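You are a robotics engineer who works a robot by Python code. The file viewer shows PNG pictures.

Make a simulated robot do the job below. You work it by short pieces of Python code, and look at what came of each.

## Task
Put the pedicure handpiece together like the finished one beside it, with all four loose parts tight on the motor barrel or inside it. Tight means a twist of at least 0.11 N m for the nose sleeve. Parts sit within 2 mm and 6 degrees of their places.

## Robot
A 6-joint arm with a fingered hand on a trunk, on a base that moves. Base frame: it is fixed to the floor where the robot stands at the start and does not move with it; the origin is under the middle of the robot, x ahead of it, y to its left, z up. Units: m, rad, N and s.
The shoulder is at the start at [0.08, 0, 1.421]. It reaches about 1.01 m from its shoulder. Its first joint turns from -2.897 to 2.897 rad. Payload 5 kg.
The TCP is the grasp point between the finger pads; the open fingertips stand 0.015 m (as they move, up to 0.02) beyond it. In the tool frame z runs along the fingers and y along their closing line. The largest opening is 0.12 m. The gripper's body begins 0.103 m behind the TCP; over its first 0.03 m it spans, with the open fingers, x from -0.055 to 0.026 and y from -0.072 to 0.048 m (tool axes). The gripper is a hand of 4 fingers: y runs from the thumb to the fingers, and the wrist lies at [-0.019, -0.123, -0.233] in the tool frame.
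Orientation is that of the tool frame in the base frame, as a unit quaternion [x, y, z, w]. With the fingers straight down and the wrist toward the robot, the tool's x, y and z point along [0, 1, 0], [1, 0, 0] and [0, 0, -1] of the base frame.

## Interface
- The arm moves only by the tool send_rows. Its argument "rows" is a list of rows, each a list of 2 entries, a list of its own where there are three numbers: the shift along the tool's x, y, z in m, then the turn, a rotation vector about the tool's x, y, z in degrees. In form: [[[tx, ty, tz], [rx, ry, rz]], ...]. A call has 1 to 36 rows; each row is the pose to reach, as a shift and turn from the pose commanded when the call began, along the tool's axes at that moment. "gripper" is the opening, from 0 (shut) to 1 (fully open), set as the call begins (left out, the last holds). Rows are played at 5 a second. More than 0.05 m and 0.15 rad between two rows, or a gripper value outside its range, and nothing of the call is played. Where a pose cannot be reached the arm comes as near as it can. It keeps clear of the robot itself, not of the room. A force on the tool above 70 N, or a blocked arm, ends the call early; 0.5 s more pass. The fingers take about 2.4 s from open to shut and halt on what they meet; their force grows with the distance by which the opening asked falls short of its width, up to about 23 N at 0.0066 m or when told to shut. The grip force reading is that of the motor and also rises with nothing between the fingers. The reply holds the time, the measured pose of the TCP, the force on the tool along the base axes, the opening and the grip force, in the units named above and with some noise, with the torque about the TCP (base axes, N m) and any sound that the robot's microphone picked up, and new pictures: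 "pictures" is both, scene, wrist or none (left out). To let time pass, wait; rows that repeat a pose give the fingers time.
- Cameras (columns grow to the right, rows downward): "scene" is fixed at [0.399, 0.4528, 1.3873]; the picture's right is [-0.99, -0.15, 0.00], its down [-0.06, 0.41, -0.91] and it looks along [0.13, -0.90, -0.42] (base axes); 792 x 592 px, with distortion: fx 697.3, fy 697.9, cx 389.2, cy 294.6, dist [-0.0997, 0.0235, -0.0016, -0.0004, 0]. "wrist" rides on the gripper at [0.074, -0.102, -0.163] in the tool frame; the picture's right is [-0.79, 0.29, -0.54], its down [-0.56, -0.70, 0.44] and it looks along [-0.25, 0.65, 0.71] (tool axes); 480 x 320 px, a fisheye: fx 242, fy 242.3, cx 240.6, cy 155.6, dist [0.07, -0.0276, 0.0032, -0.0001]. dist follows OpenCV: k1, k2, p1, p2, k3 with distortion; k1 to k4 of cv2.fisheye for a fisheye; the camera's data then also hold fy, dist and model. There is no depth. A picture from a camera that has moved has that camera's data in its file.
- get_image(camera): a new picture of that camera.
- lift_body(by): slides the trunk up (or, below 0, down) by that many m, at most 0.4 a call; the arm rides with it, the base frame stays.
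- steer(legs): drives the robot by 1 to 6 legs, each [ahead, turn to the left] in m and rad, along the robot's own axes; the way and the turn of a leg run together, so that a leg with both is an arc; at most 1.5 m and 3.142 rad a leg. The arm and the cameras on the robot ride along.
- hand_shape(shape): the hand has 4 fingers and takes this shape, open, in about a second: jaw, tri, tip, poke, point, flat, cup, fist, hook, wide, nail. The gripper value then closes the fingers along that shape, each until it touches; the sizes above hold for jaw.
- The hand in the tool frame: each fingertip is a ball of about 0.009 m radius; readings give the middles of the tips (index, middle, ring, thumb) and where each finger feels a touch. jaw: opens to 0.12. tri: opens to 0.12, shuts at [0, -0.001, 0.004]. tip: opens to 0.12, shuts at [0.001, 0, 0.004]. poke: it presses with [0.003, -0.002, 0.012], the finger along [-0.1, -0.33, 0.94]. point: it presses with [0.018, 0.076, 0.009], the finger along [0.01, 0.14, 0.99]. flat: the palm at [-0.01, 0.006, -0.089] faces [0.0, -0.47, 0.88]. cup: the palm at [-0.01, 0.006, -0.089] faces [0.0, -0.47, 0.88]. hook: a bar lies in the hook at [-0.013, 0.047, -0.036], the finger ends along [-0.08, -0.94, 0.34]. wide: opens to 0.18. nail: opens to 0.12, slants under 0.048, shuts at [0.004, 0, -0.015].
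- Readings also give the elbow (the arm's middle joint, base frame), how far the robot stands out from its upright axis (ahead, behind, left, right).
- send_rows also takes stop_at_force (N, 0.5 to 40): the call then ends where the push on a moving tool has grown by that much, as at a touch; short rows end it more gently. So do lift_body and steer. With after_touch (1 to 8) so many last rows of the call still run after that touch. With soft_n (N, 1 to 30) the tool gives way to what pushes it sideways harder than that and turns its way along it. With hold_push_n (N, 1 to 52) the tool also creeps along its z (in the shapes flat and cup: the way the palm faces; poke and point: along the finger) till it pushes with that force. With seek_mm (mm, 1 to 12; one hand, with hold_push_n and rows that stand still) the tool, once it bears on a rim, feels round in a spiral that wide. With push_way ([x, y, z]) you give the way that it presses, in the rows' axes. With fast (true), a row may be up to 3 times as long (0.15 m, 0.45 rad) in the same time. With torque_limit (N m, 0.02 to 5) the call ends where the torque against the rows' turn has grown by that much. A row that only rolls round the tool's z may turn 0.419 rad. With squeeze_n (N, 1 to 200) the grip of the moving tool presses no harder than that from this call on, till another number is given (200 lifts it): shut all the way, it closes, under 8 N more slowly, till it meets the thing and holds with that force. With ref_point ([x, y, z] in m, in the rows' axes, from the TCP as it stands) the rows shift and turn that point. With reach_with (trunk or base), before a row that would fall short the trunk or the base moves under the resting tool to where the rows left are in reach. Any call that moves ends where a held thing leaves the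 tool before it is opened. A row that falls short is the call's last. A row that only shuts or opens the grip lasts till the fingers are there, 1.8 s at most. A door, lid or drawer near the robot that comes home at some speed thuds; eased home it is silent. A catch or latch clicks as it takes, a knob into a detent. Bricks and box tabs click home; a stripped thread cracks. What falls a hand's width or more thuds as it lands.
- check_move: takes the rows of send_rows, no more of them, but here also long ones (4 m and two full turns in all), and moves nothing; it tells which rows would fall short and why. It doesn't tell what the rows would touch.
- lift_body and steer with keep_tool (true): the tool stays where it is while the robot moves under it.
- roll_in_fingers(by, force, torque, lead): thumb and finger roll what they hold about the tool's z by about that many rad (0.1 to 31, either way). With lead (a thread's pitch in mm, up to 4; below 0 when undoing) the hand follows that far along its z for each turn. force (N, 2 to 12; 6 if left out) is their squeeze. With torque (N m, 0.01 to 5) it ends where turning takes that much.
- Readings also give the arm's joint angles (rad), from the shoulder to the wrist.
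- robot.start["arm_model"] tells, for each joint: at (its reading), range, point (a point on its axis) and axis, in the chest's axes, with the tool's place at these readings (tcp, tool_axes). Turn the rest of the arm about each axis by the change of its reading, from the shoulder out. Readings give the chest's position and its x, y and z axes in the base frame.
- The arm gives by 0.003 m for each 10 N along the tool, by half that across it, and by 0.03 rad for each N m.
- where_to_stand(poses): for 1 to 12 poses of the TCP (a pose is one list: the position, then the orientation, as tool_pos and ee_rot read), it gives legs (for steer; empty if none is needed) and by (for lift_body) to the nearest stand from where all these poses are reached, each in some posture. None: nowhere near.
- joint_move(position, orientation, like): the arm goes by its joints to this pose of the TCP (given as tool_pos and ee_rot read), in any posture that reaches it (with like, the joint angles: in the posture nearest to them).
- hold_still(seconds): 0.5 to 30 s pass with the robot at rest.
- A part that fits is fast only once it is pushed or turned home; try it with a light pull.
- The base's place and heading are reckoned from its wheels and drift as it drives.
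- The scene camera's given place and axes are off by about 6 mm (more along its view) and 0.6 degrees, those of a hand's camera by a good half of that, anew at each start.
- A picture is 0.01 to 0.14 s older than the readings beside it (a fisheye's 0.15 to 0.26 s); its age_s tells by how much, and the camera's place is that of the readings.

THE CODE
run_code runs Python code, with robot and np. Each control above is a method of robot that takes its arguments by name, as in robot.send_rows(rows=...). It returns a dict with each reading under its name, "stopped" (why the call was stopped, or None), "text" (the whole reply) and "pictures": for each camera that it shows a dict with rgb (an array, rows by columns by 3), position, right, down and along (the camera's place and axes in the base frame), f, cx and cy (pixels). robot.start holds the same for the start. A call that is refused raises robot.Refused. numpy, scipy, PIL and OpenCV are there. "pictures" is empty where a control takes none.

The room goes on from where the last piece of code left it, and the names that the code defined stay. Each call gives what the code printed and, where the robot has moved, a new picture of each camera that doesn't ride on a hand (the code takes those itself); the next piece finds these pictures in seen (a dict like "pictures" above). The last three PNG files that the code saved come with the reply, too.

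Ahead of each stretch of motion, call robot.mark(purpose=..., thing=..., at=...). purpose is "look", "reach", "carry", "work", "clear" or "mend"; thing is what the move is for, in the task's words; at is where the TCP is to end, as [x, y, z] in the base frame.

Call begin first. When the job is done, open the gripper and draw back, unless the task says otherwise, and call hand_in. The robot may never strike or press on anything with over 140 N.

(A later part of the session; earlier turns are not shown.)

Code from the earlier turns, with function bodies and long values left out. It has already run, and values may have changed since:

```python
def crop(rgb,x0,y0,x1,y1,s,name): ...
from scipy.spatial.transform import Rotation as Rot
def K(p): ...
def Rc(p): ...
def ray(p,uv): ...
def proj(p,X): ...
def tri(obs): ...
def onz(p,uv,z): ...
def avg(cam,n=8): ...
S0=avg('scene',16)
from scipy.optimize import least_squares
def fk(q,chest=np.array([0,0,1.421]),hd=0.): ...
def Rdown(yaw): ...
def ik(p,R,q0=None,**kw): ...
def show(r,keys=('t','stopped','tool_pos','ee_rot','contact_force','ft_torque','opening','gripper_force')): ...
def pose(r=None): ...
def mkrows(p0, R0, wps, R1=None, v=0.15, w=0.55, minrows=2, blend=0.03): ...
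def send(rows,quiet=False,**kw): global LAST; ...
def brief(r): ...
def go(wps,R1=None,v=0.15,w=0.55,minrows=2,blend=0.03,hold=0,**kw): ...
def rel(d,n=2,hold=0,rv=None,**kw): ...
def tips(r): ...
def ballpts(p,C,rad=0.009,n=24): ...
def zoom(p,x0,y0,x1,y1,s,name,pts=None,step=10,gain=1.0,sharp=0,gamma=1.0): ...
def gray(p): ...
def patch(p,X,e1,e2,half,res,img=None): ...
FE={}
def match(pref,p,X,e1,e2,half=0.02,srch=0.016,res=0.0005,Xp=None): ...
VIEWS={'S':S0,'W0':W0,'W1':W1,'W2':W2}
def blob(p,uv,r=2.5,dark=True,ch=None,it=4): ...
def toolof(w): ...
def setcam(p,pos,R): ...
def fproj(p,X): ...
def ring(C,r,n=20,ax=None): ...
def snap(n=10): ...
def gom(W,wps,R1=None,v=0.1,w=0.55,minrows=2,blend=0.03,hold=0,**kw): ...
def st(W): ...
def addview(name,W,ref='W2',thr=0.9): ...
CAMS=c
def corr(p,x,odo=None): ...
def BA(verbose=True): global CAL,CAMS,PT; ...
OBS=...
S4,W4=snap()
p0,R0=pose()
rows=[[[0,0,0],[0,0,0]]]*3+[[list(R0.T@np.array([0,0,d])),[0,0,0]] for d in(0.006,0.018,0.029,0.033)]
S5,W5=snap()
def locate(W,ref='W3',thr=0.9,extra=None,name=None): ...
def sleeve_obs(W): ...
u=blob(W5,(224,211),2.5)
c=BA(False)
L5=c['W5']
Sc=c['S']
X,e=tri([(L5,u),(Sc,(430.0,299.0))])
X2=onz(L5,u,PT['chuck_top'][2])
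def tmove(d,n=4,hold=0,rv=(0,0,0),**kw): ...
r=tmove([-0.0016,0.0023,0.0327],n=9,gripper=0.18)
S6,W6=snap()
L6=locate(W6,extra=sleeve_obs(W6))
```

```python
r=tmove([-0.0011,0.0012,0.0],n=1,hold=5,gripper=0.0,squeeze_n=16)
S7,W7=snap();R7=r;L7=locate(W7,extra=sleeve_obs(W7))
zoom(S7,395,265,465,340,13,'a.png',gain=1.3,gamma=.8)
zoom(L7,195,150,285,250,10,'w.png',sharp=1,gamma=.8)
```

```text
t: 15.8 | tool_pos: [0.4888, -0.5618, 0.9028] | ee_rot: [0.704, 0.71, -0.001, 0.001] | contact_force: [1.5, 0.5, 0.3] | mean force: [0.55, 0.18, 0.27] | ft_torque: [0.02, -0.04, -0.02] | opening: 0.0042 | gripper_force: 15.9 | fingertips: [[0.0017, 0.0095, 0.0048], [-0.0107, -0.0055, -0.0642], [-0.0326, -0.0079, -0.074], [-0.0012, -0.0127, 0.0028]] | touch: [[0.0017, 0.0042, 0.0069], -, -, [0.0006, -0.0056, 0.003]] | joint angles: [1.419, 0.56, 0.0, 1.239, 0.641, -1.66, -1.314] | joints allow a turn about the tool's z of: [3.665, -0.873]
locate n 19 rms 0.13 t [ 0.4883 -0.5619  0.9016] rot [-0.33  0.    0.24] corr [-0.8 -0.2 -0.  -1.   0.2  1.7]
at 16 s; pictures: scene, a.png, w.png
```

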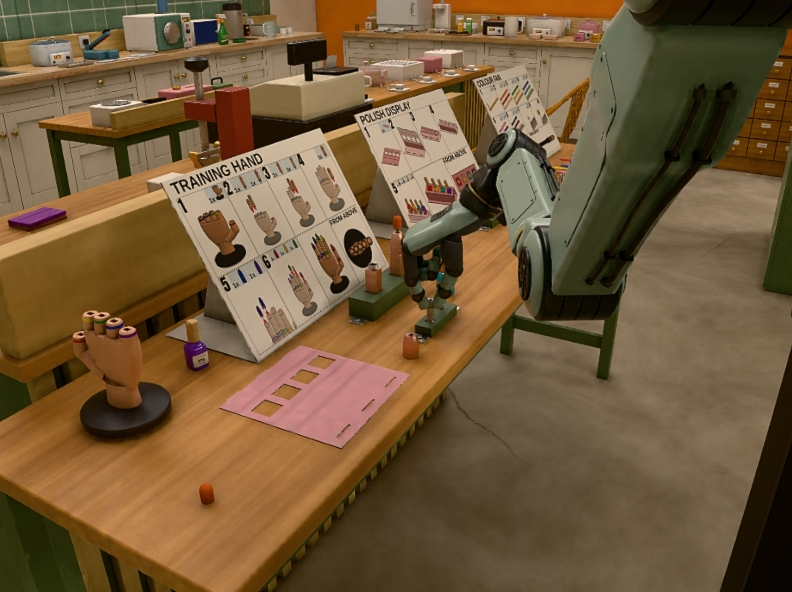

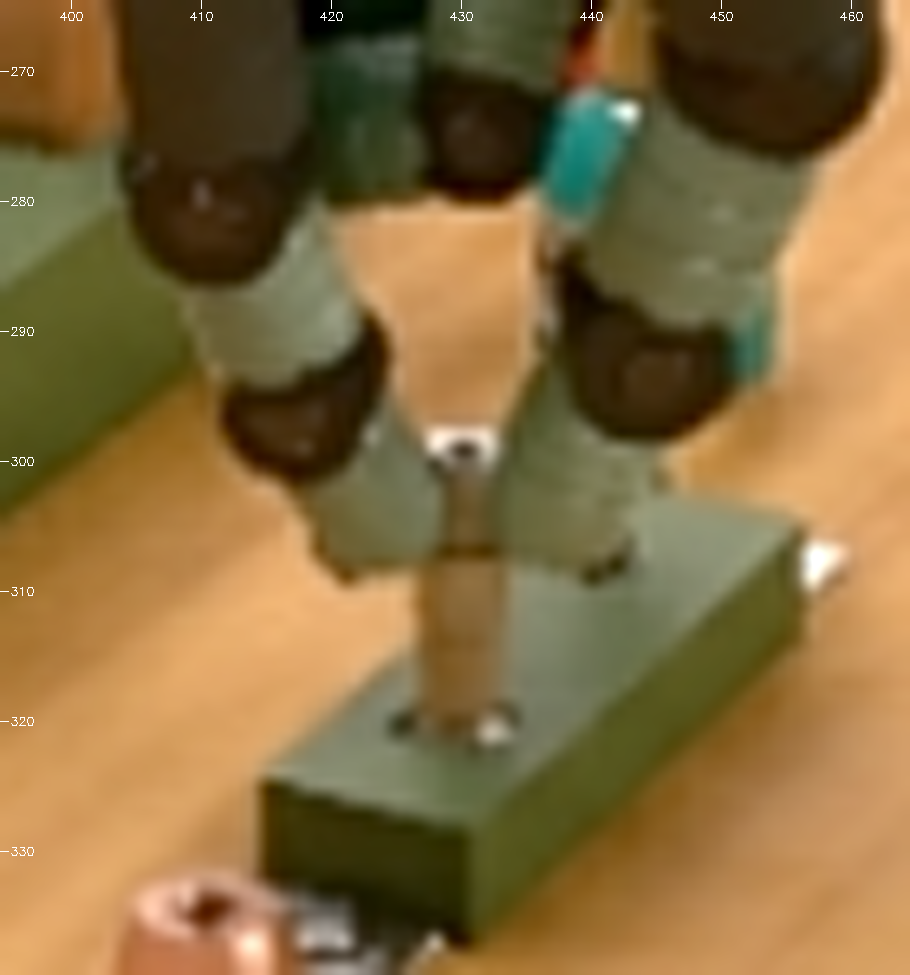

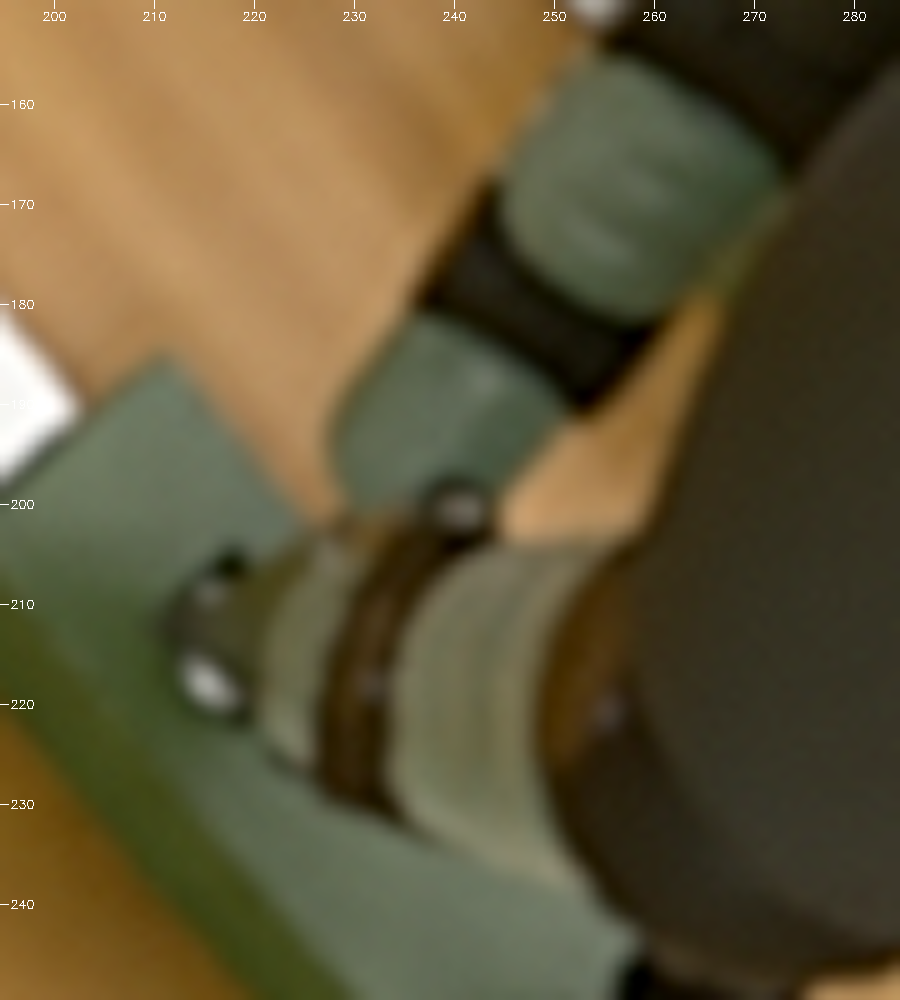

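```python
B=PT['barrel_top'].copy();print(B)
def gol(L,wps,R1=None,v=0.1,w=0.55,minrows=2,blend=0.03,hold=0,**kw):
    rows=mkrows(L['t'],L['R'],np.array(wps,float).reshape(-1,3),R1,v,w,minrows,blend);rows+=[rows[-1]]*hold
    return send(rows,**kw)
tgt=[B[0]+0.0007,B[1]-0.0011,1.008]
robot.mark(purpose='carry',thing='chuck (spindle) into the motor barrel',at=[tgt[0],tgt[1],0.96])
r=gol(L7,[[L7['t'][0],L7['t'][1],1.015],tgt],None,v=0.1,blend=0.05)
S8,W8=snap();R8=r;L8=locate(W8,extra=sleeve_obs(W8))
zoom(S8,340,205,415,300,11,'a.png',gain=1.3,gamma=.8)
zoom(L8,165,160,265,260,10,'w.png',sharp=1,gamma=.8)
zoom(L8,0,0,480,320,3,'b.png',step=20,sharp=1)
```

```text
[ 0.5915 -0.6246  0.9358]
t: 19.5 | tool_pos: [0.5923, -0.6263, 1.0075] | ee_rot: [0.704, 0.71, -0.001, 0.0] | contact_force: [0.1, -0.2, -1.2] | ft_torque: [0.01, 0.0, 0.01] | opening: 0.0042 | gripper_force: 15.6 | fingertips: [[0.002, 0.0095, 0.005], [-0.0104, -0.0032, -0.0687], [-0.033, -0.0052, -0.0785], [-0.0004, -0.012, 0.0031]] | touch: [[0.0022, 0.0041, 0.0045], -, -, [-0.0001, -0.0046, 0.0044]] | joint angles: [1.283, 0.878, 0.0, 0.956, 0.613, -1.613, -1.187] | joints allow a turn about the tool's z of: [2.793, -0.349]
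locate n 17 rms 0.16 t [ 0.5905 -0.6268  1.0089] rot [-0.05  0.08  0.38] corr [-1.3 -0.1  1.5  2.9 -1.5  1.3]
at 19 s; pictures: scene, a.png, w.png, b.png
```

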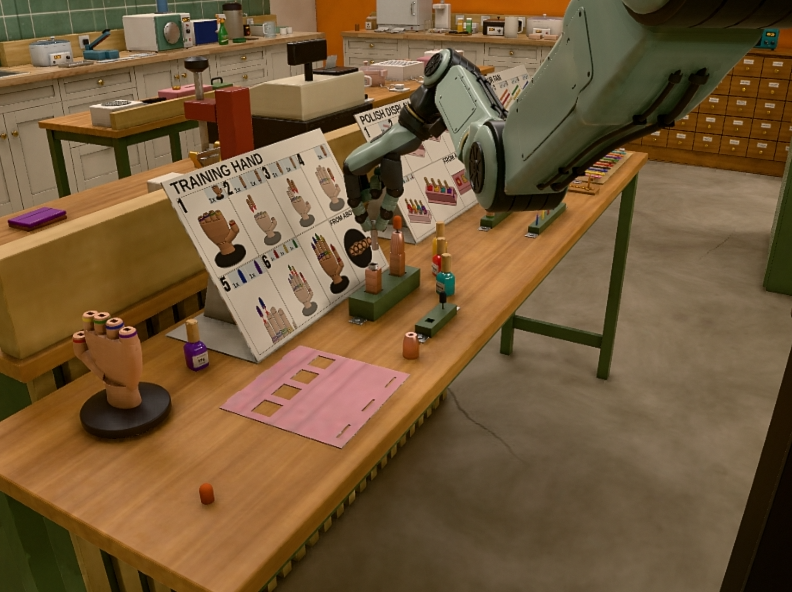

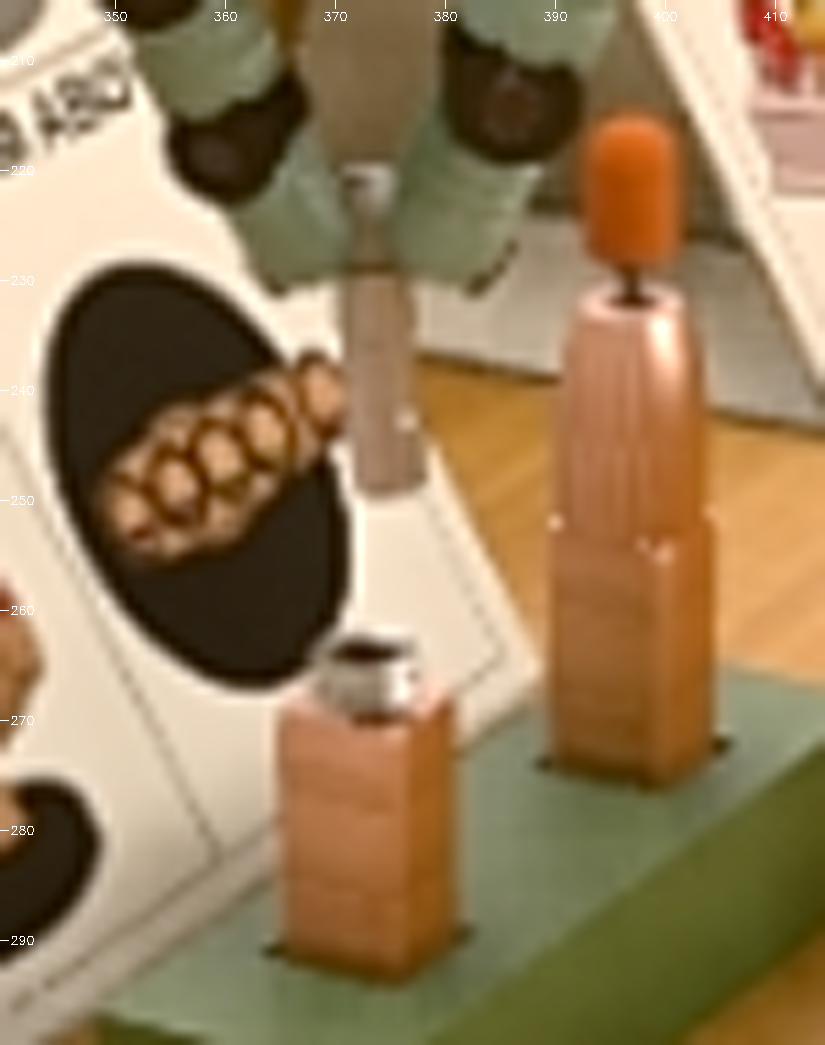

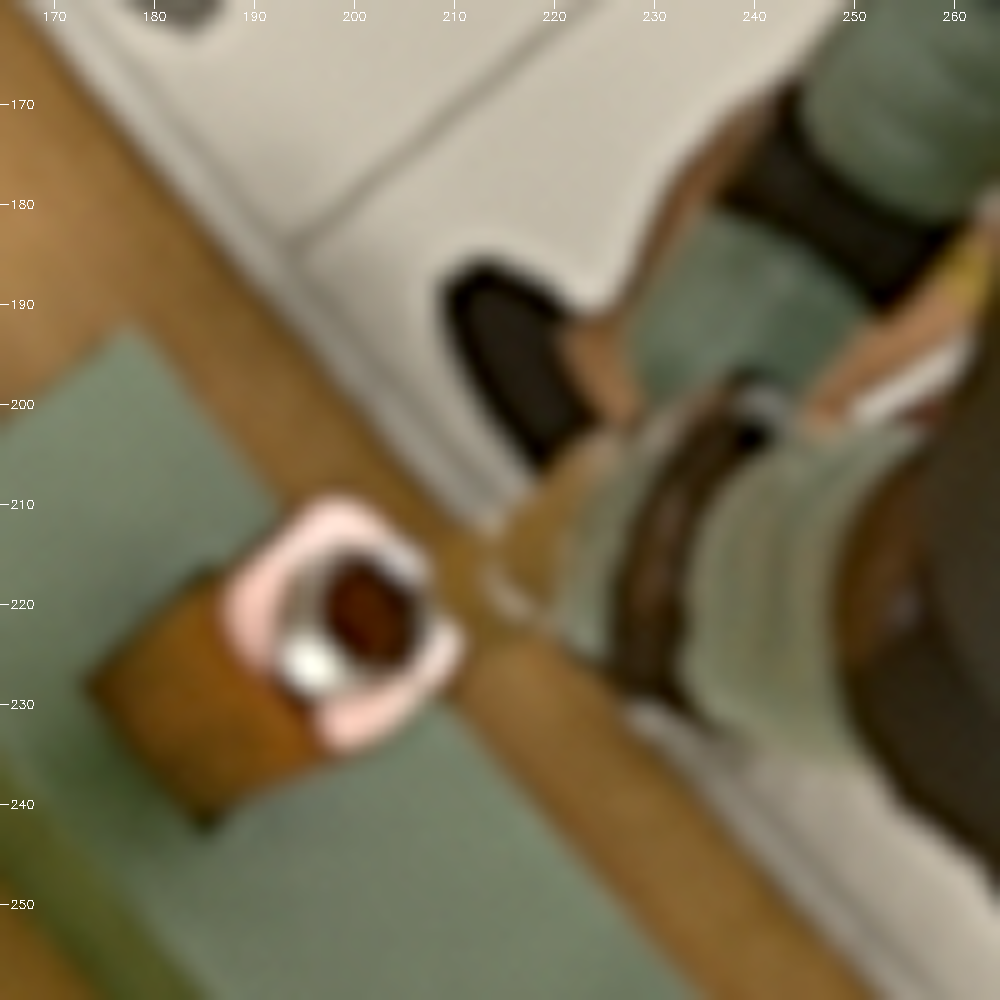

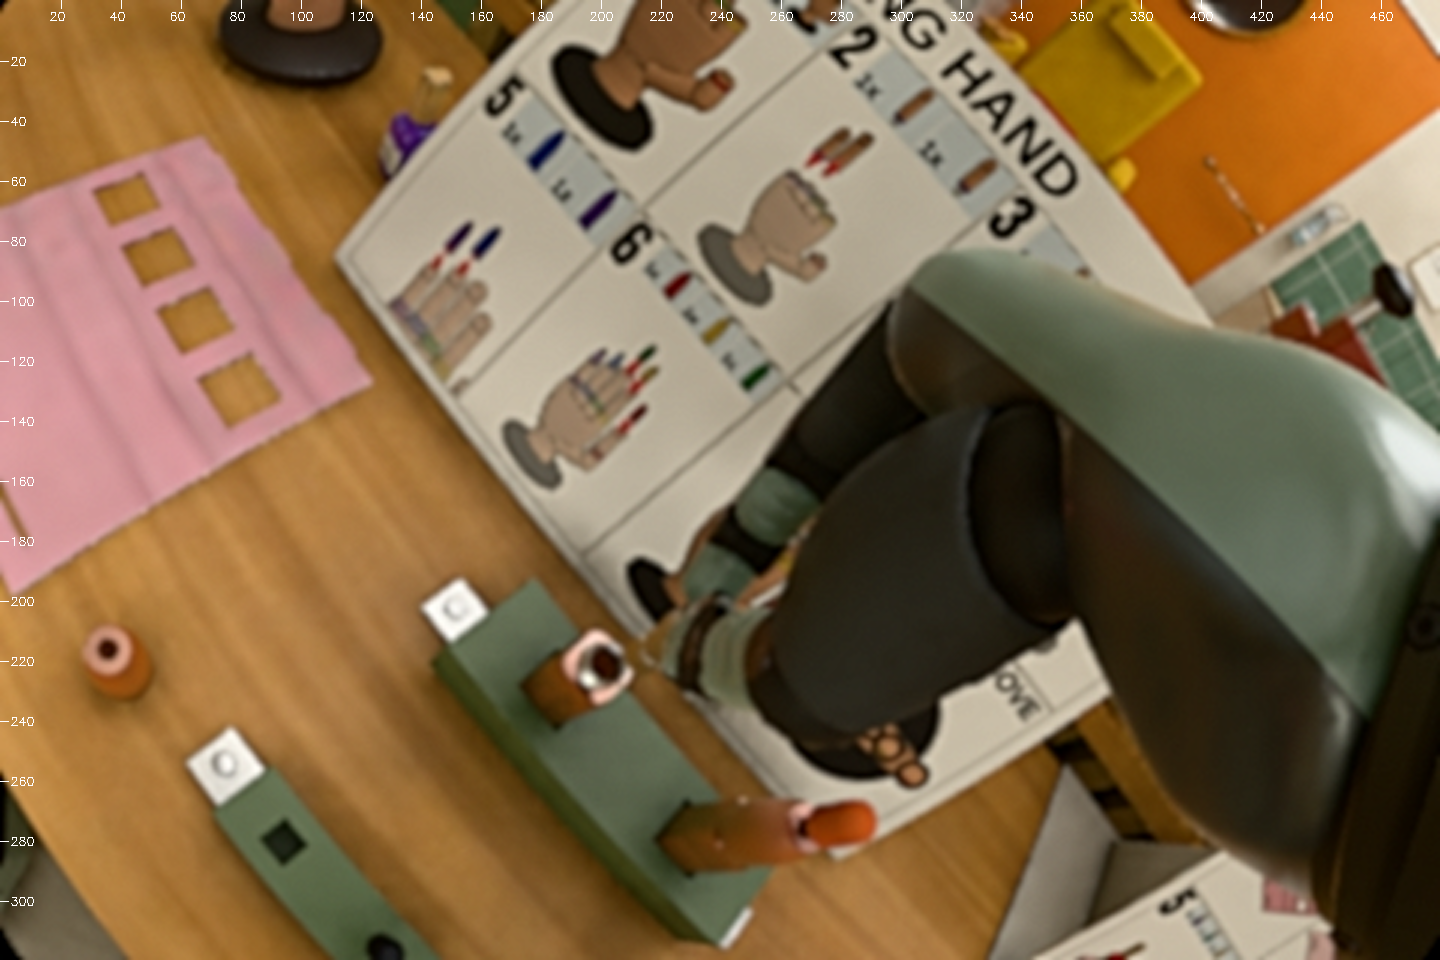

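```python
S8=avg('scene',30);W8=avg('wrist',30)
L8=locate(W8,extra=sleeve_obs(W8),name='W8')
ub=blob(W8,(201.8,220.8),7.5,ch=W8['rgb'][...,1].astype(np.float32));print(ub)
OBS=[o for o in OBS if o[1]!='barrel_top']+[('S','barrel_top',np.array([372.7,263.7]),.3),('W8','barrel_top',ub,.3),('W1','barrel_top',np.array([175.8,154]),.8)]
c=BA();L8=c['W8'];Sc=c['S'];B=PT['barrel_top'].copy()
S8c=corr(S8,CAL)
def cyl(P,ax,prof,n=20):
    ax=np.array(ax,float);ax/=np.linalg.norm(ax);a=np.cross(ax,[0,1,0.]);a/=np.linalg.norm(a);A=np.c_[a,np.cross(ax,a),ax]
    return np.vstack([ring(P+ax*s,r,n,A) for s,r in prof])
top,e=tri([(S8c,(373.2,220.8)),(L8,(240,201.8))]);print('\ntop',top,e,L8['R'].T@(top-L8['t']))
bot,e=tri([(S8c,(375.05,248.3)),(L8,(216.5,216.5))]);print('bot',bot,e,np.linalg.norm(bot-top),np.degrees((bot-top)/np.linalg.norm(bot-top)))
pts=np.vstack([cyl(top,bot-top,[(0,.005),(.0135,.006),(np.linalg.norm(bot-top),.006)]),cyl(B,[0,0,-1],[(0,.006),(0,.008),(.008,.008)])])
zoom(S8c,355,212,395,280,16,'a.png',gain=1.1,gamma=1,step=5,pts=fproj(S8c,pts))
zoom(L8,185,190,250,240,18,'w.png',sharp=1.5,gamma=.9,step=5,pts=fproj(L8,pts))
zoom(L8,185,190,250,240,18,'b.png',sharp=1.5,gamma=.9,step=5)
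```

```text
locate n 17 rms 0.16 t [ 0.5905 -0.6268  1.0089] rot [-0.05  0.08  0.38] corr [-1.3 -0.1  1.5  2.9 -1.5  1.3]
[201.5009 221.0152]
cal [[-1.7639 -1.6697  1.3132 -1.388  -1.0529  1.2362]
 [ 2.6904 14.6503 -0.0345  3.1874 -8.4897 -4.8013]
 [-2.0323 -0.8903 -0.1354 -1.0186  0.5732  0.0052]
 [ 2.7433  0.0989 -0.3424 -1.1009 -0.4972  0.1127]
 [-0.4199 -0.5666  1.4277  1.0022 -4.2158 -0.62  ]
 [-0.0574  0.2348 -0.8265  0.7235  0.7674  0.2449]
 [ 0.113   0.3431 -1.1158 -2.0867  3.2999 -0.9832]
 [-0.6163 -0.0635  0.7377  2.2835 -1.0738  1.1255]]
S rms 0.13 W0 rms 0.15 W1 rms 0.17 W2 rms 0.16 W3 rms 0.14 W5 rms 0.12 W8 rms 0.11 
t4 [ 0.573  -0.262   0.8495]
t9 [ 0.5038 -0.4124  0.8498]
sleeve_top [ 0.5091 -0.4712  0.8854]
chuck_top [ 0.4879 -0.56    0.9053]
teal_top [ 0.4722 -0.7062  0.9267]
mand_head [ 0.47   -0.6073  0.8863]
cap [ 0.7013 -0.112   0.8558]
scrA [ 0.5002 -0.5254  0.8552]
scrB [ 0.4566 -0.6413  0.852 ]
barrel_top [ 0.5924 -0.625   0.9354]
S [[ 0.1 -0.4]] S [[ 0.1 -0.6]] W2 [[ 0.4 -1.3]] W2 [[-0.6 -1.7]] S [[0.4 0.6]] S [[-0.6  0.5]] W3 [[0.6 1.2]] W3 [[-1.   1.3]] 
top [ 0.5902 -0.6252  1.0126] [0.0001, 0.0001] [ 0.0016 -0.0011 -0.0045]
bot [ 0.5902 -0.6284  0.9634] [0.0019, 0.0019] 0.04931480204579466 [  0.0836  -3.7189 -57.1749]
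at 19 s; pictures: a.png, w.png, b.png
```

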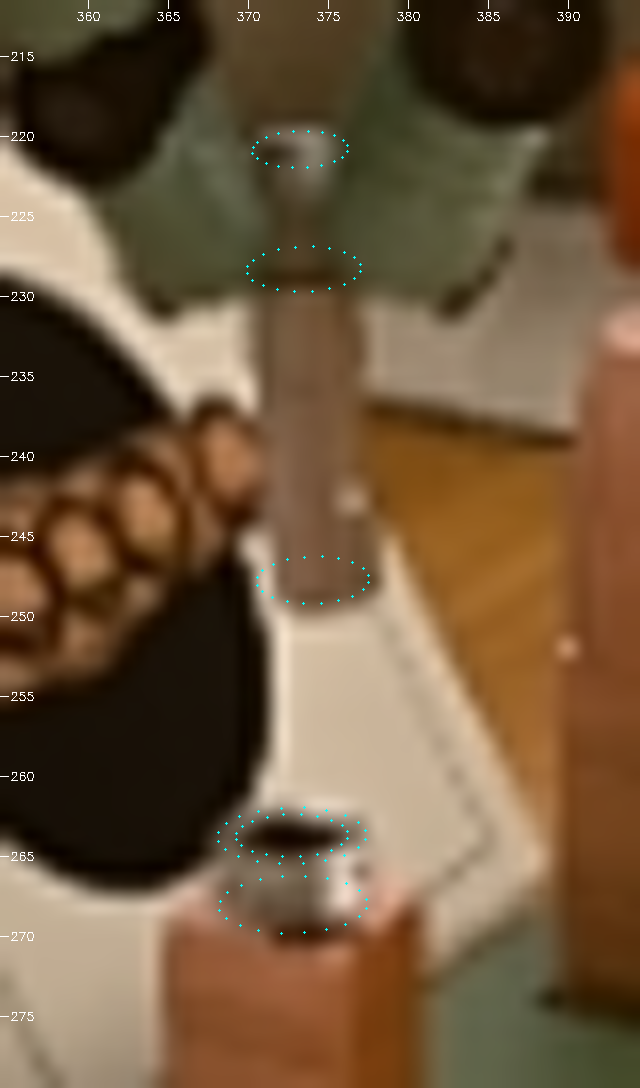

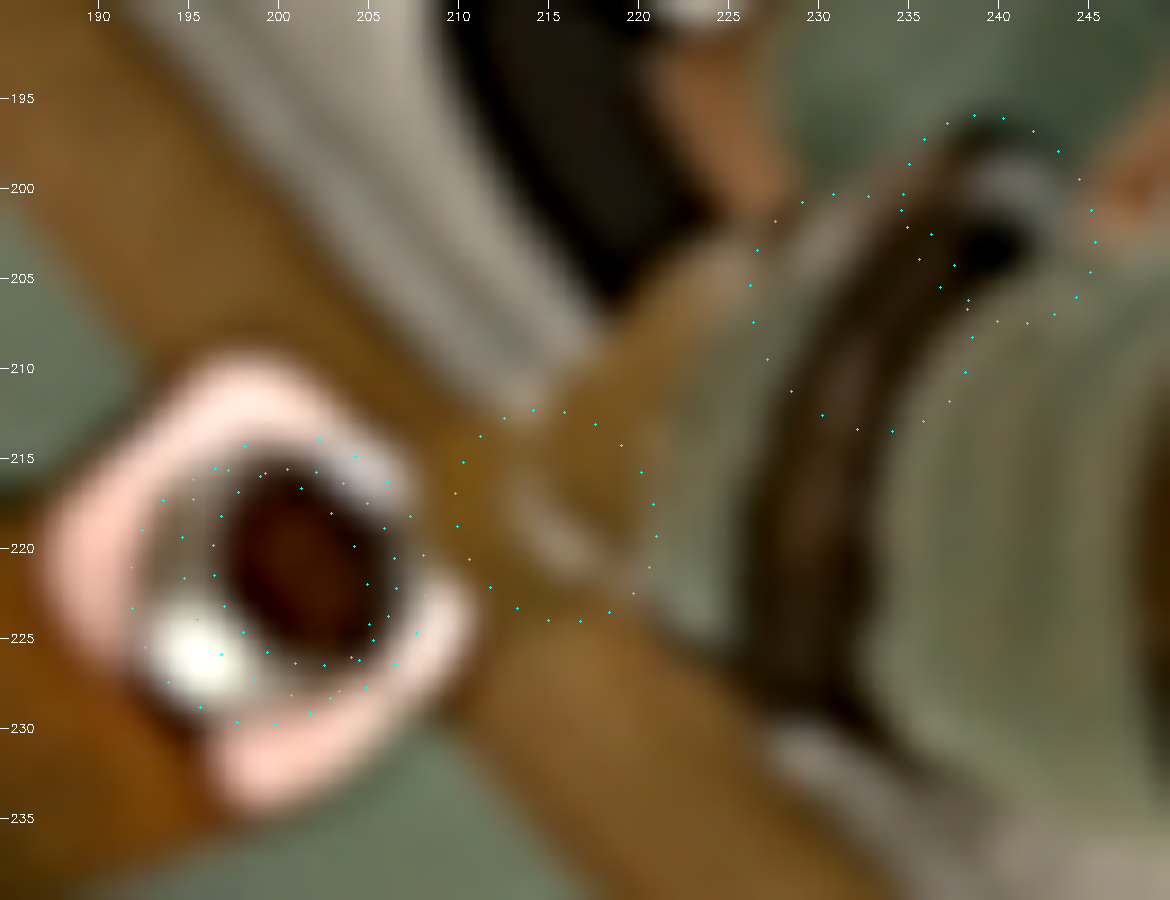

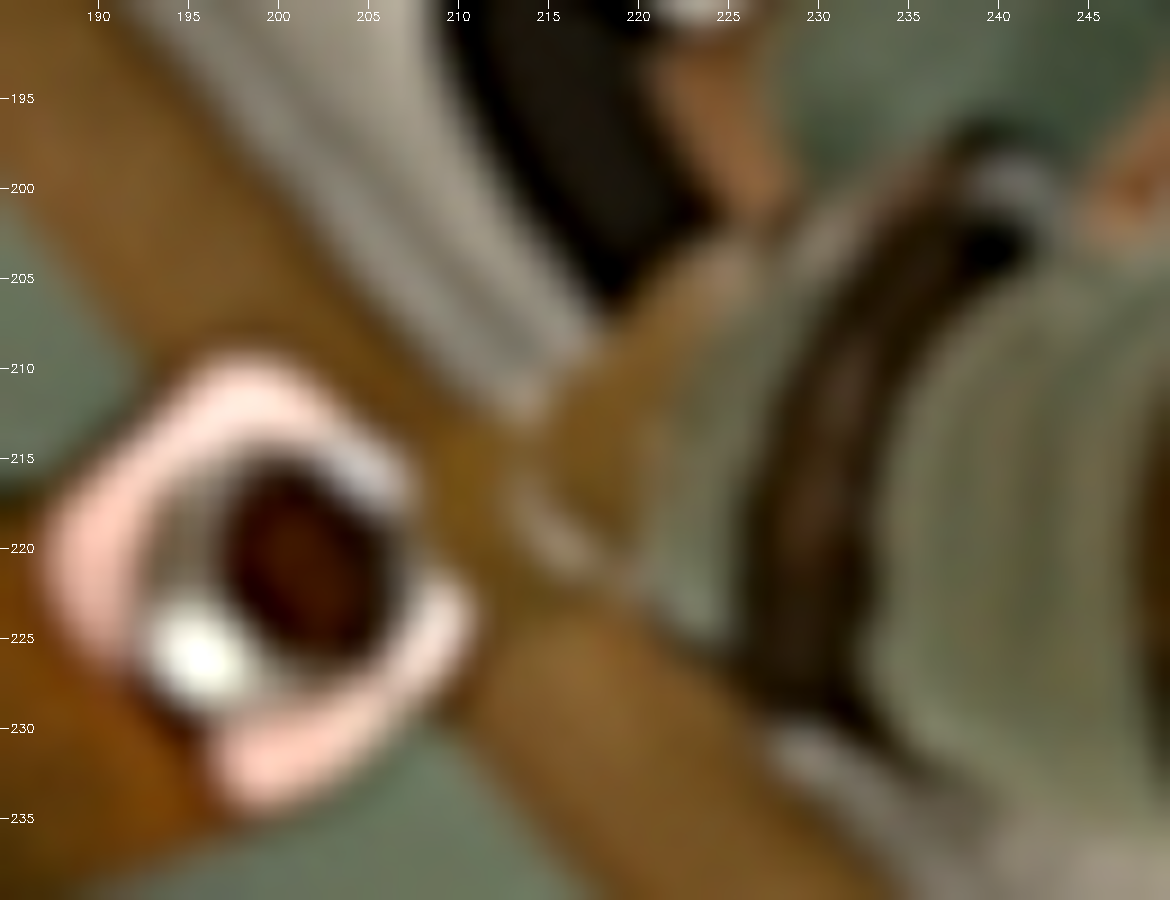

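```python
d=np.abs(S8['rgb'].astype(float)-S0['rgb'].astype(float)*(S8['rgb'][150:200,250:330].mean()/S0['rgb'][150:200,250:330].mean()))
g=gray(S8)
for v in (231,232,233,246,247,248,249,250,251): print(v,g[v,367:382].astype(int))
for v in (262,263,264,265,266): print(v,g[v,365:382].astype(int))
print('vertical',fproj(S8c,[top,top-[0,0,.05]]),fproj(S8c,[B+[0,0,.03],B]))
for uw in[(218.5,216.5),(218,216),(219,216)]:
    led,e=tri([(S8c,(374.6,242.3)),(L8,uw)]);print(led,e,L8['R'].T@(led-L8['t']),np.degrees((led-top)/np.linalg.norm(led-top)),np.linalg.norm(led-top))
led,e=tri([(S8c,(374.6,242.3)),(L8,(218.5,216.3))])
pts=cyl(top,led-top,[(0.0135,.006),(np.linalg.norm(led-top),.006),(.05,.006)])
zoom(L8,200,195,240,230,22,'w.png',sharp=2,gamma=.9,step=5,pts=fproj(L8,pts))
```

```text
231 [133 135 159 120  75  79  84  79  77  67  95 126 119 111 109]
232 [184 180 174 123  76  84  86  81  80  71  85 129 126 128 130]
233 [179 179 172 130  77  85  87  82  83  77  80 129 126 127 128]
246 [ 72  53  37 147 168  96  92  87  81  84  76  99 157  97  96]
247 [ 50  18  12  72 170  97  93  89  81  83  76  95 170 123  96]
248 [ 19  16  11  46 179 100  92  88  80  80  73  86 174 149  97]
249 [ 17  18  12  33 156 126  90  77  79  92 100 140 174 167 120]
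250 [ 18  19  15  24 121 181 141 128 136 151 160 157 169 175 147]
251 [ 19  19  16  13  70 194 185 182 181 178 177 168 153 173 171]
262 [ 17  17  15  14  39 101 144 134 148 179 186 182 170 171 168 166 165]
263 [ 17  16  14  36  77  87  56  44  54  82  97 117 130 171 169 166 165]
264 [ 16  14  19  60  78  43  21  10  10  16  32  86 123 161 169 166 164]
265 [ 12  10  27  72  96  80  74  59  58  78 130 176 159 158 168 166 164]
266 [ 17  42  95 121 101 103 107 104  94  98 141 180 118 150 168 167 164]
vertical [[373.2686 220.8485]
 [373.8033 248.869 ]] [[372.4259 247.3405]
 [372.7542 263.7298]]
[ 0.5886 -0.627   0.9737] [0.0003, 0.0003] [-0.0002 -0.0026  0.0344] [ -2.2888  -2.6375 -57.1893] 0.038953158601441835
[ 0.5885 -0.6262  0.9741] [0.0002, 0.0002] [ 0.0006 -0.0026  0.0341] [ -2.4169  -1.4981 -57.2252] 0.03859948760441458
[ 0.5889 -0.6272  0.9738] [0.0, 0.0] [-0.0004 -0.0022  0.0343] [ -1.8261  -2.9055 -57.1929] 0.038864670827347
at 19 s; pictures: w.png
```

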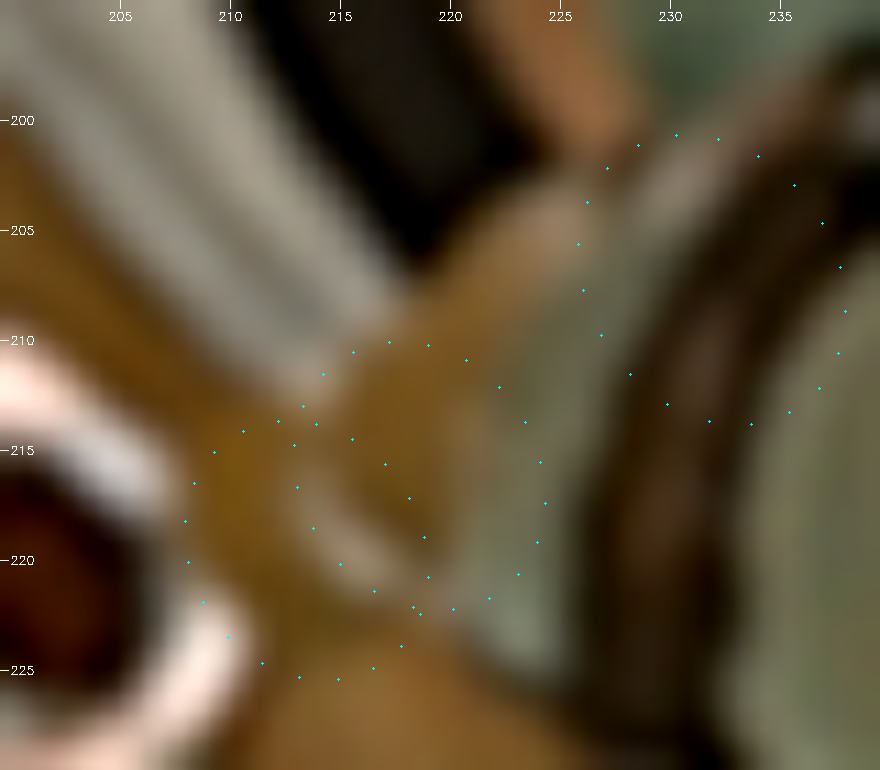

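```python
def place(L,tipw,axw,target,n=4,hold=0,**kw):
    # move so that the held point tipw goes to target and the held axis axw points straight down
    axw=np.array(axw,float)/np.linalg.norm(axw);rv=np.cross(axw,[0,0,-1.]);Q=Rot.from_rotvec(rv).as_matrix()
    t1=np.array(target)-Q@(np.array(tipw)-L['t'])
    print('tcp to',t1,'shift',t1-L['t'],'turn',np.degrees(rv))
    return tmove(L['R'].T@(t1-L['t']),n=n,hold=hold,rv=np.degrees(L['R'].T@rv),**kw)
ax=np.array([-np.radians(2.8),-np.radians(1.8),-1]);ax/=np.linalg.norm(ax)
led=np.array([0.5885,-0.6266,0.9739]);tipw=led+ax*0.011
print(fproj(S8c,tipw))
CH_led=L8['R'].T@(led-L8['t']);CH_ax=L8['R'].T@ax
r=place(L8,tipw,ax,B+[0,0,0.0045],n=5)
S9,W9=snap(24);R9=r;L9=locate(W9,extra=sleeve_obs(W9));S9c=corr(S9,CAL)
led9=L9['t']+L9['R']@CH_led;ax9=L9['R']@CH_ax;print(led9,ax9,led9+ax9*.011-B)
pts=np.vstack([cyl(led9,ax9,[(-.025,.006),(0,.006),(.011,.006)]),cyl(B,[0,0,-1],[(0,.006),(0,.008)])])
zoom(S9c,352,225,395,285,16,'a.png',gain=1.1,step=5,pts=fproj(S9c,pts))
zoom(L9,185,190,250,240,18,'w.png',sharp=1.5,gamma=.9,step=5,pts=fproj(L9,pts))
```

```text
[[375.2397 248.3889]]
tcp to [ 0.5935 -0.6262  0.9852] shift [ 0.0023  0.0006 -0.023 ] turn [ 1.797  -2.7953  0.    ]
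t: 20.7 | tool_pos: [0.5952, -0.6258, 0.986] | ee_rot: [0.704, 0.71, 0.025, 0.005] | contact_force: [0.1, 0.4, -0.5] | ft_torque: [0.01, 0.01, 0.0] | opening: 0.0042 | gripper_force: 16.0 | fingertips: [[0.002, 0.0095, 0.005], [-0.0104, -0.0032, -0.0687], [-0.033, -0.0052, -0.0785], [-0.0004, -0.012, 0.0031]] | touch: [[0.0014, 0.0047, 0.0047], -, -, [0.0003, -0.0044, 0.0039]] | joint angles: [1.295, 0.88, 0.0, 0.871, 0.668, -1.56, -1.229] | joints allow a turn about the tool's z of: [2.793, -0.175]
locate n 18 rms 0.16 t [ 0.5954 -0.6262  0.9869] rot [ 1.65 -2.71  0.34] corr [ 2.7 -1.1  1.3  0.6 -3.9  0. ]
[ 0.5944 -0.625   0.9526] [ 0.0002 -0.0009 -1.    ] [ 0.0019 -0.0001  0.0062]
at 21 s; pictures: scene, a.png, w.png
```

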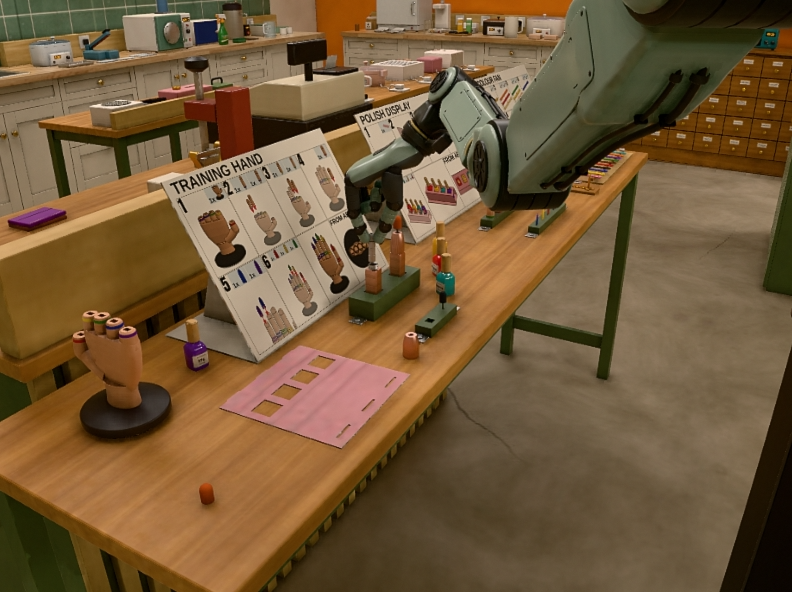

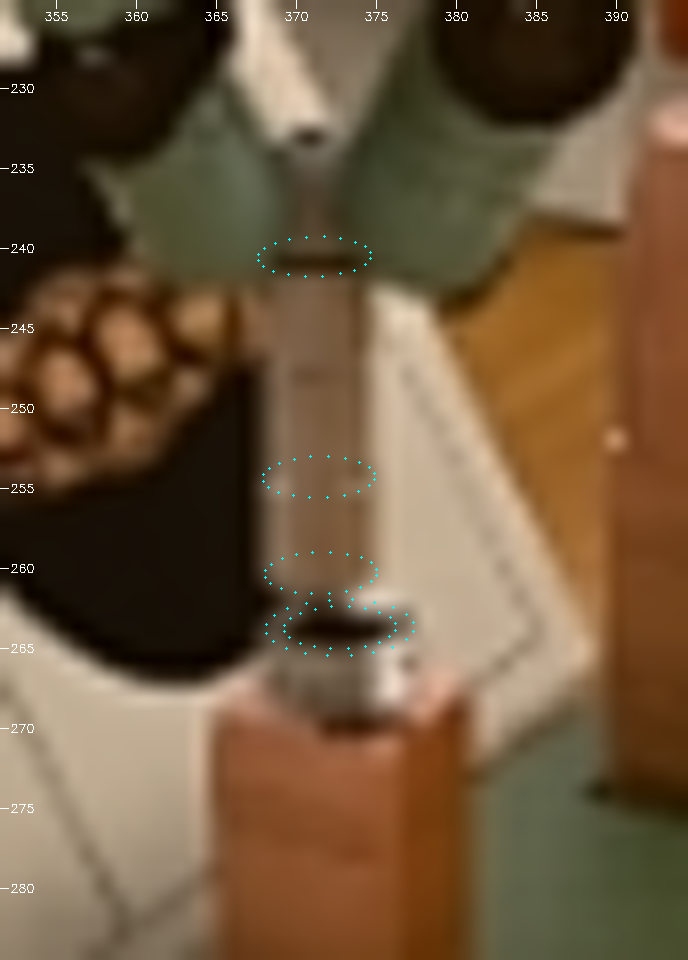

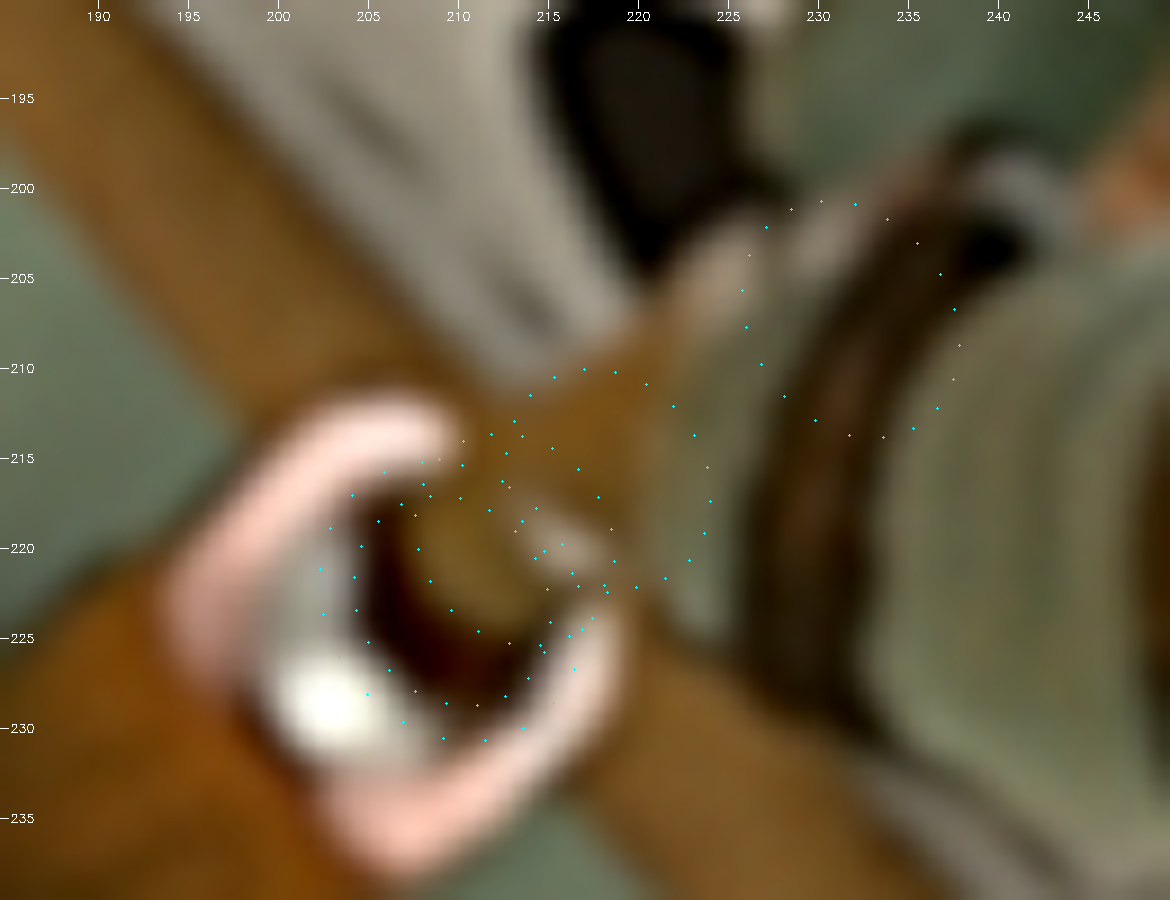

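```python
def wmove(L,d,**kw): return tmove(L['R'].T@np.array(d,float),**kw)
r=wmove(L9,[-0.0021,-0.0006,-0.004],n=2)
S10,W10=snap(24);R10=r;L10=locate(W10,extra=sleeve_obs(W10));S10c=corr(S10,CAL)
led9=L10['t']+L10['R']@CH_led;ax9=L10['R']@CH_ax;print(led9,ax9,led9+ax9*.011-B)
pts=np.vstack([cyl(led9,ax9,[(-.025,.006),(.011,.006)]),cyl(B,[0,0,-1],[(0,.006),(0,.008)])])
zoom(S10c,352,225,395,285,16,'a.png',gain=1.1,step=5,pts=fproj(S10c,pts))
zoom(L10,185,190,250,240,18,'w.png',sharp=1.5,gamma=.9,step=5,pts=fproj(L10,pts))
g=gray(S10)
for v in (246,252,258,260): print(v,g[v,365:382].astype(int))
```

```text
t: 21.6 | tool_pos: [0.5936, -0.6261, 0.9816] | ee_rot: [0.704, 0.71, 0.025, 0.005] | contact_force: [-0.1, 0.1, -0.1] | ft_torque: [0.01, -0.01, 0.05] | opening: 0.0042 | gripper_force: 16.1 | fingertips: [[0.002, 0.0095, 0.005], [-0.0104, -0.0032, -0.0687], [-0.033, -0.0052, -0.0785], [-0.0004, -0.012, 0.0031]] | touch: [[0.002, 0.004, 0.0047], -, -, [-0.0006, -0.0054, 0.0037]] | joint angles: [1.299, 0.88, 0.0, 0.857, 0.668, -1.552, -1.239] | joints allow a turn about the tool's z of: [2.793, -0.175]
locate n 18 rms 0.15 t [ 0.5939 -0.6268  0.9813] rot [ 1.7  -2.49  0.4 ] corr [ 1.5  0.5 -1.6  1.4 -0.3  0.4]
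[ 0.5927 -0.6255  0.947 ] [-0.0036  0.     -1.    ] [ 0.0002 -0.0006  0.0007]
246 [ 72  49  65  44  61  91 106 109 101  91  79 128 169 157 141  82  43]
252 [ 16  17  16  15  55  99 104 105 100  99  89 151 170 168 156 166 171]
258 [ 17  17  14  16  70 112 133 134 111 117 113 134 165 165 165 165 164]
260 [ 17  16  14  16  69 105 104 101  97  98  94 124 169 168 166 166 166]
at 22 s; pictures: scene, a.png, w.png
```

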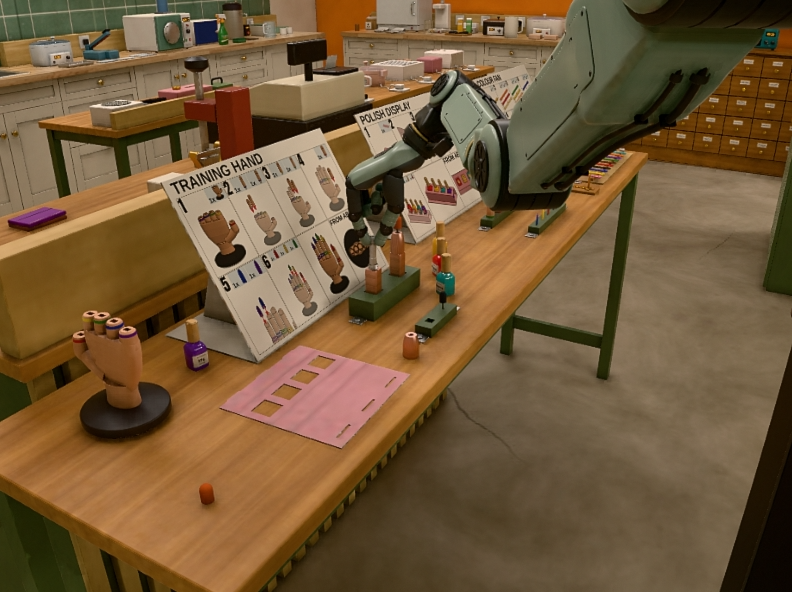

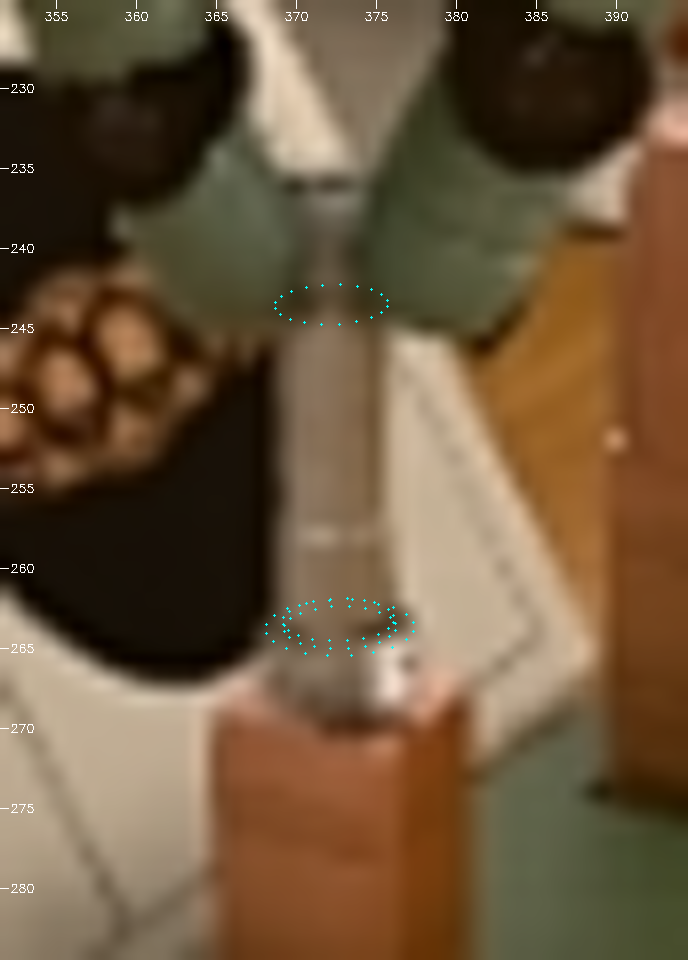

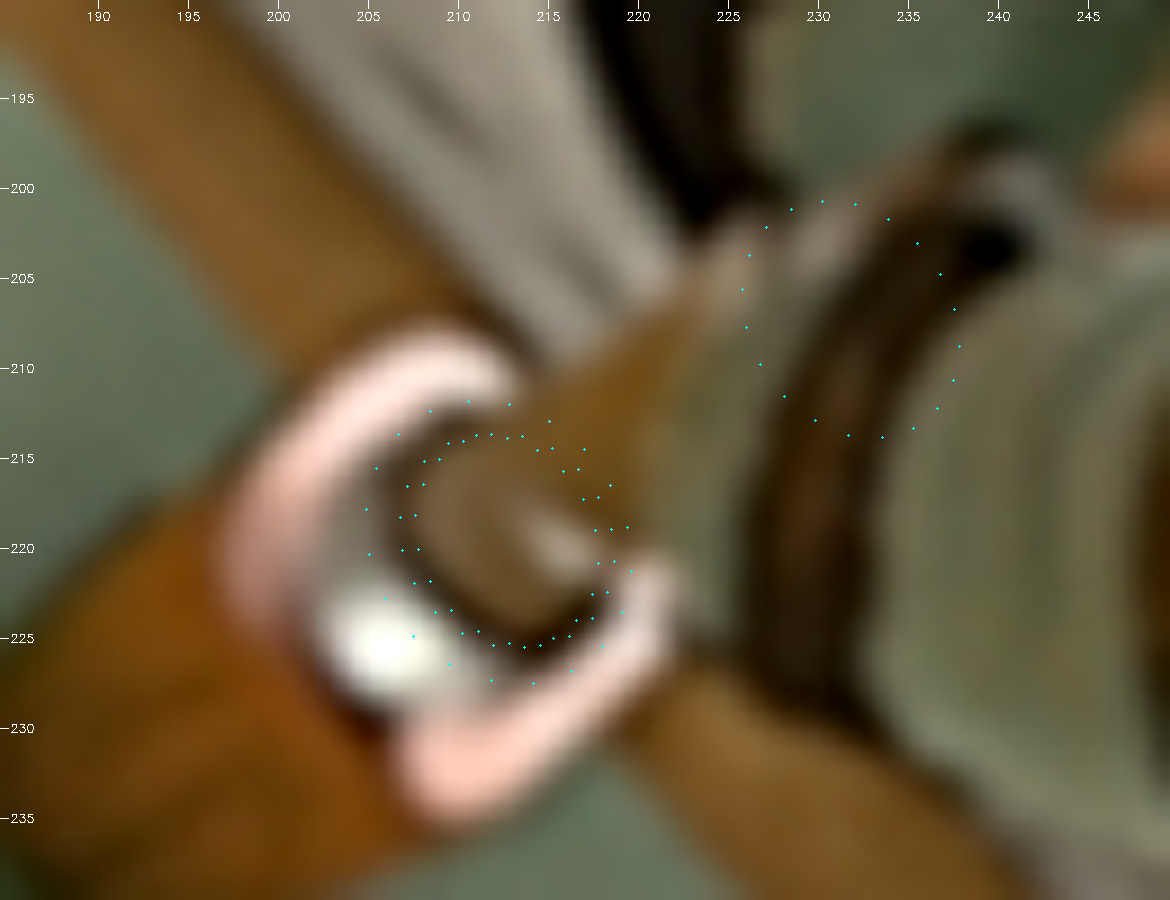

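```python
def wline(L,d,n,hold=0,**kw):
    d=L['R'].T@np.array(d,float)
    rows=[[list(map(float,d*i/n)),[0,0,0]] for i in range(1,n+1)]
    return send(rows+[rows[-1]]*hold,**kw)
r=wline(L10,[-0.0002,0,-0.028],n=12,stop_at_force=5)
S11,W11=snap(12);R11=r;L11=locate(W11,extra=sleeve_obs(W11));S11c=corr(S11,CAL)
zoom(S11c,345,215,410,295,13,'a.png',gain=1.1,step=5)
zoom(L11,185,180,260,245,14,'w.png',sharp=1.5,gamma=.9,step=5)
```

```text
t: 24.3 | tool_pos: [0.5916, -0.6271, 0.9571] | ee_rot: [0.704, 0.709, 0.026, 0.006] | contact_force: [0.2, -0.4, 3.5] | ft_torque: [0.02, -0.03, 0.0] | opening: 0.0041 | gripper_force: 16.1 | fingertips: [[0.002, 0.0095, 0.005], [-0.0104, -0.0032, -0.0687], [-0.033, -0.0052, -0.0785], [-0.0004, -0.012, 0.0031]] | touch: [[0.0019, 0.0042, 0.0049], -, -, [0.0014, -0.0046, 0.0041]] | joint angles: [1.3, 0.878, 0.0, 0.785, 0.672, -1.494, -1.286] | joints allow a turn about the tool's z of: [2.793, -0.175]
locate n 16 rms 0.16 t [ 0.5931 -0.6279  0.9565] rot [ 1.57 -2.6   0.35] corr [ 1.4 -2.2 -1.1 -0.6 -0.2  1.1]
at 24 s; pictures: scene, a.png, w.png
```

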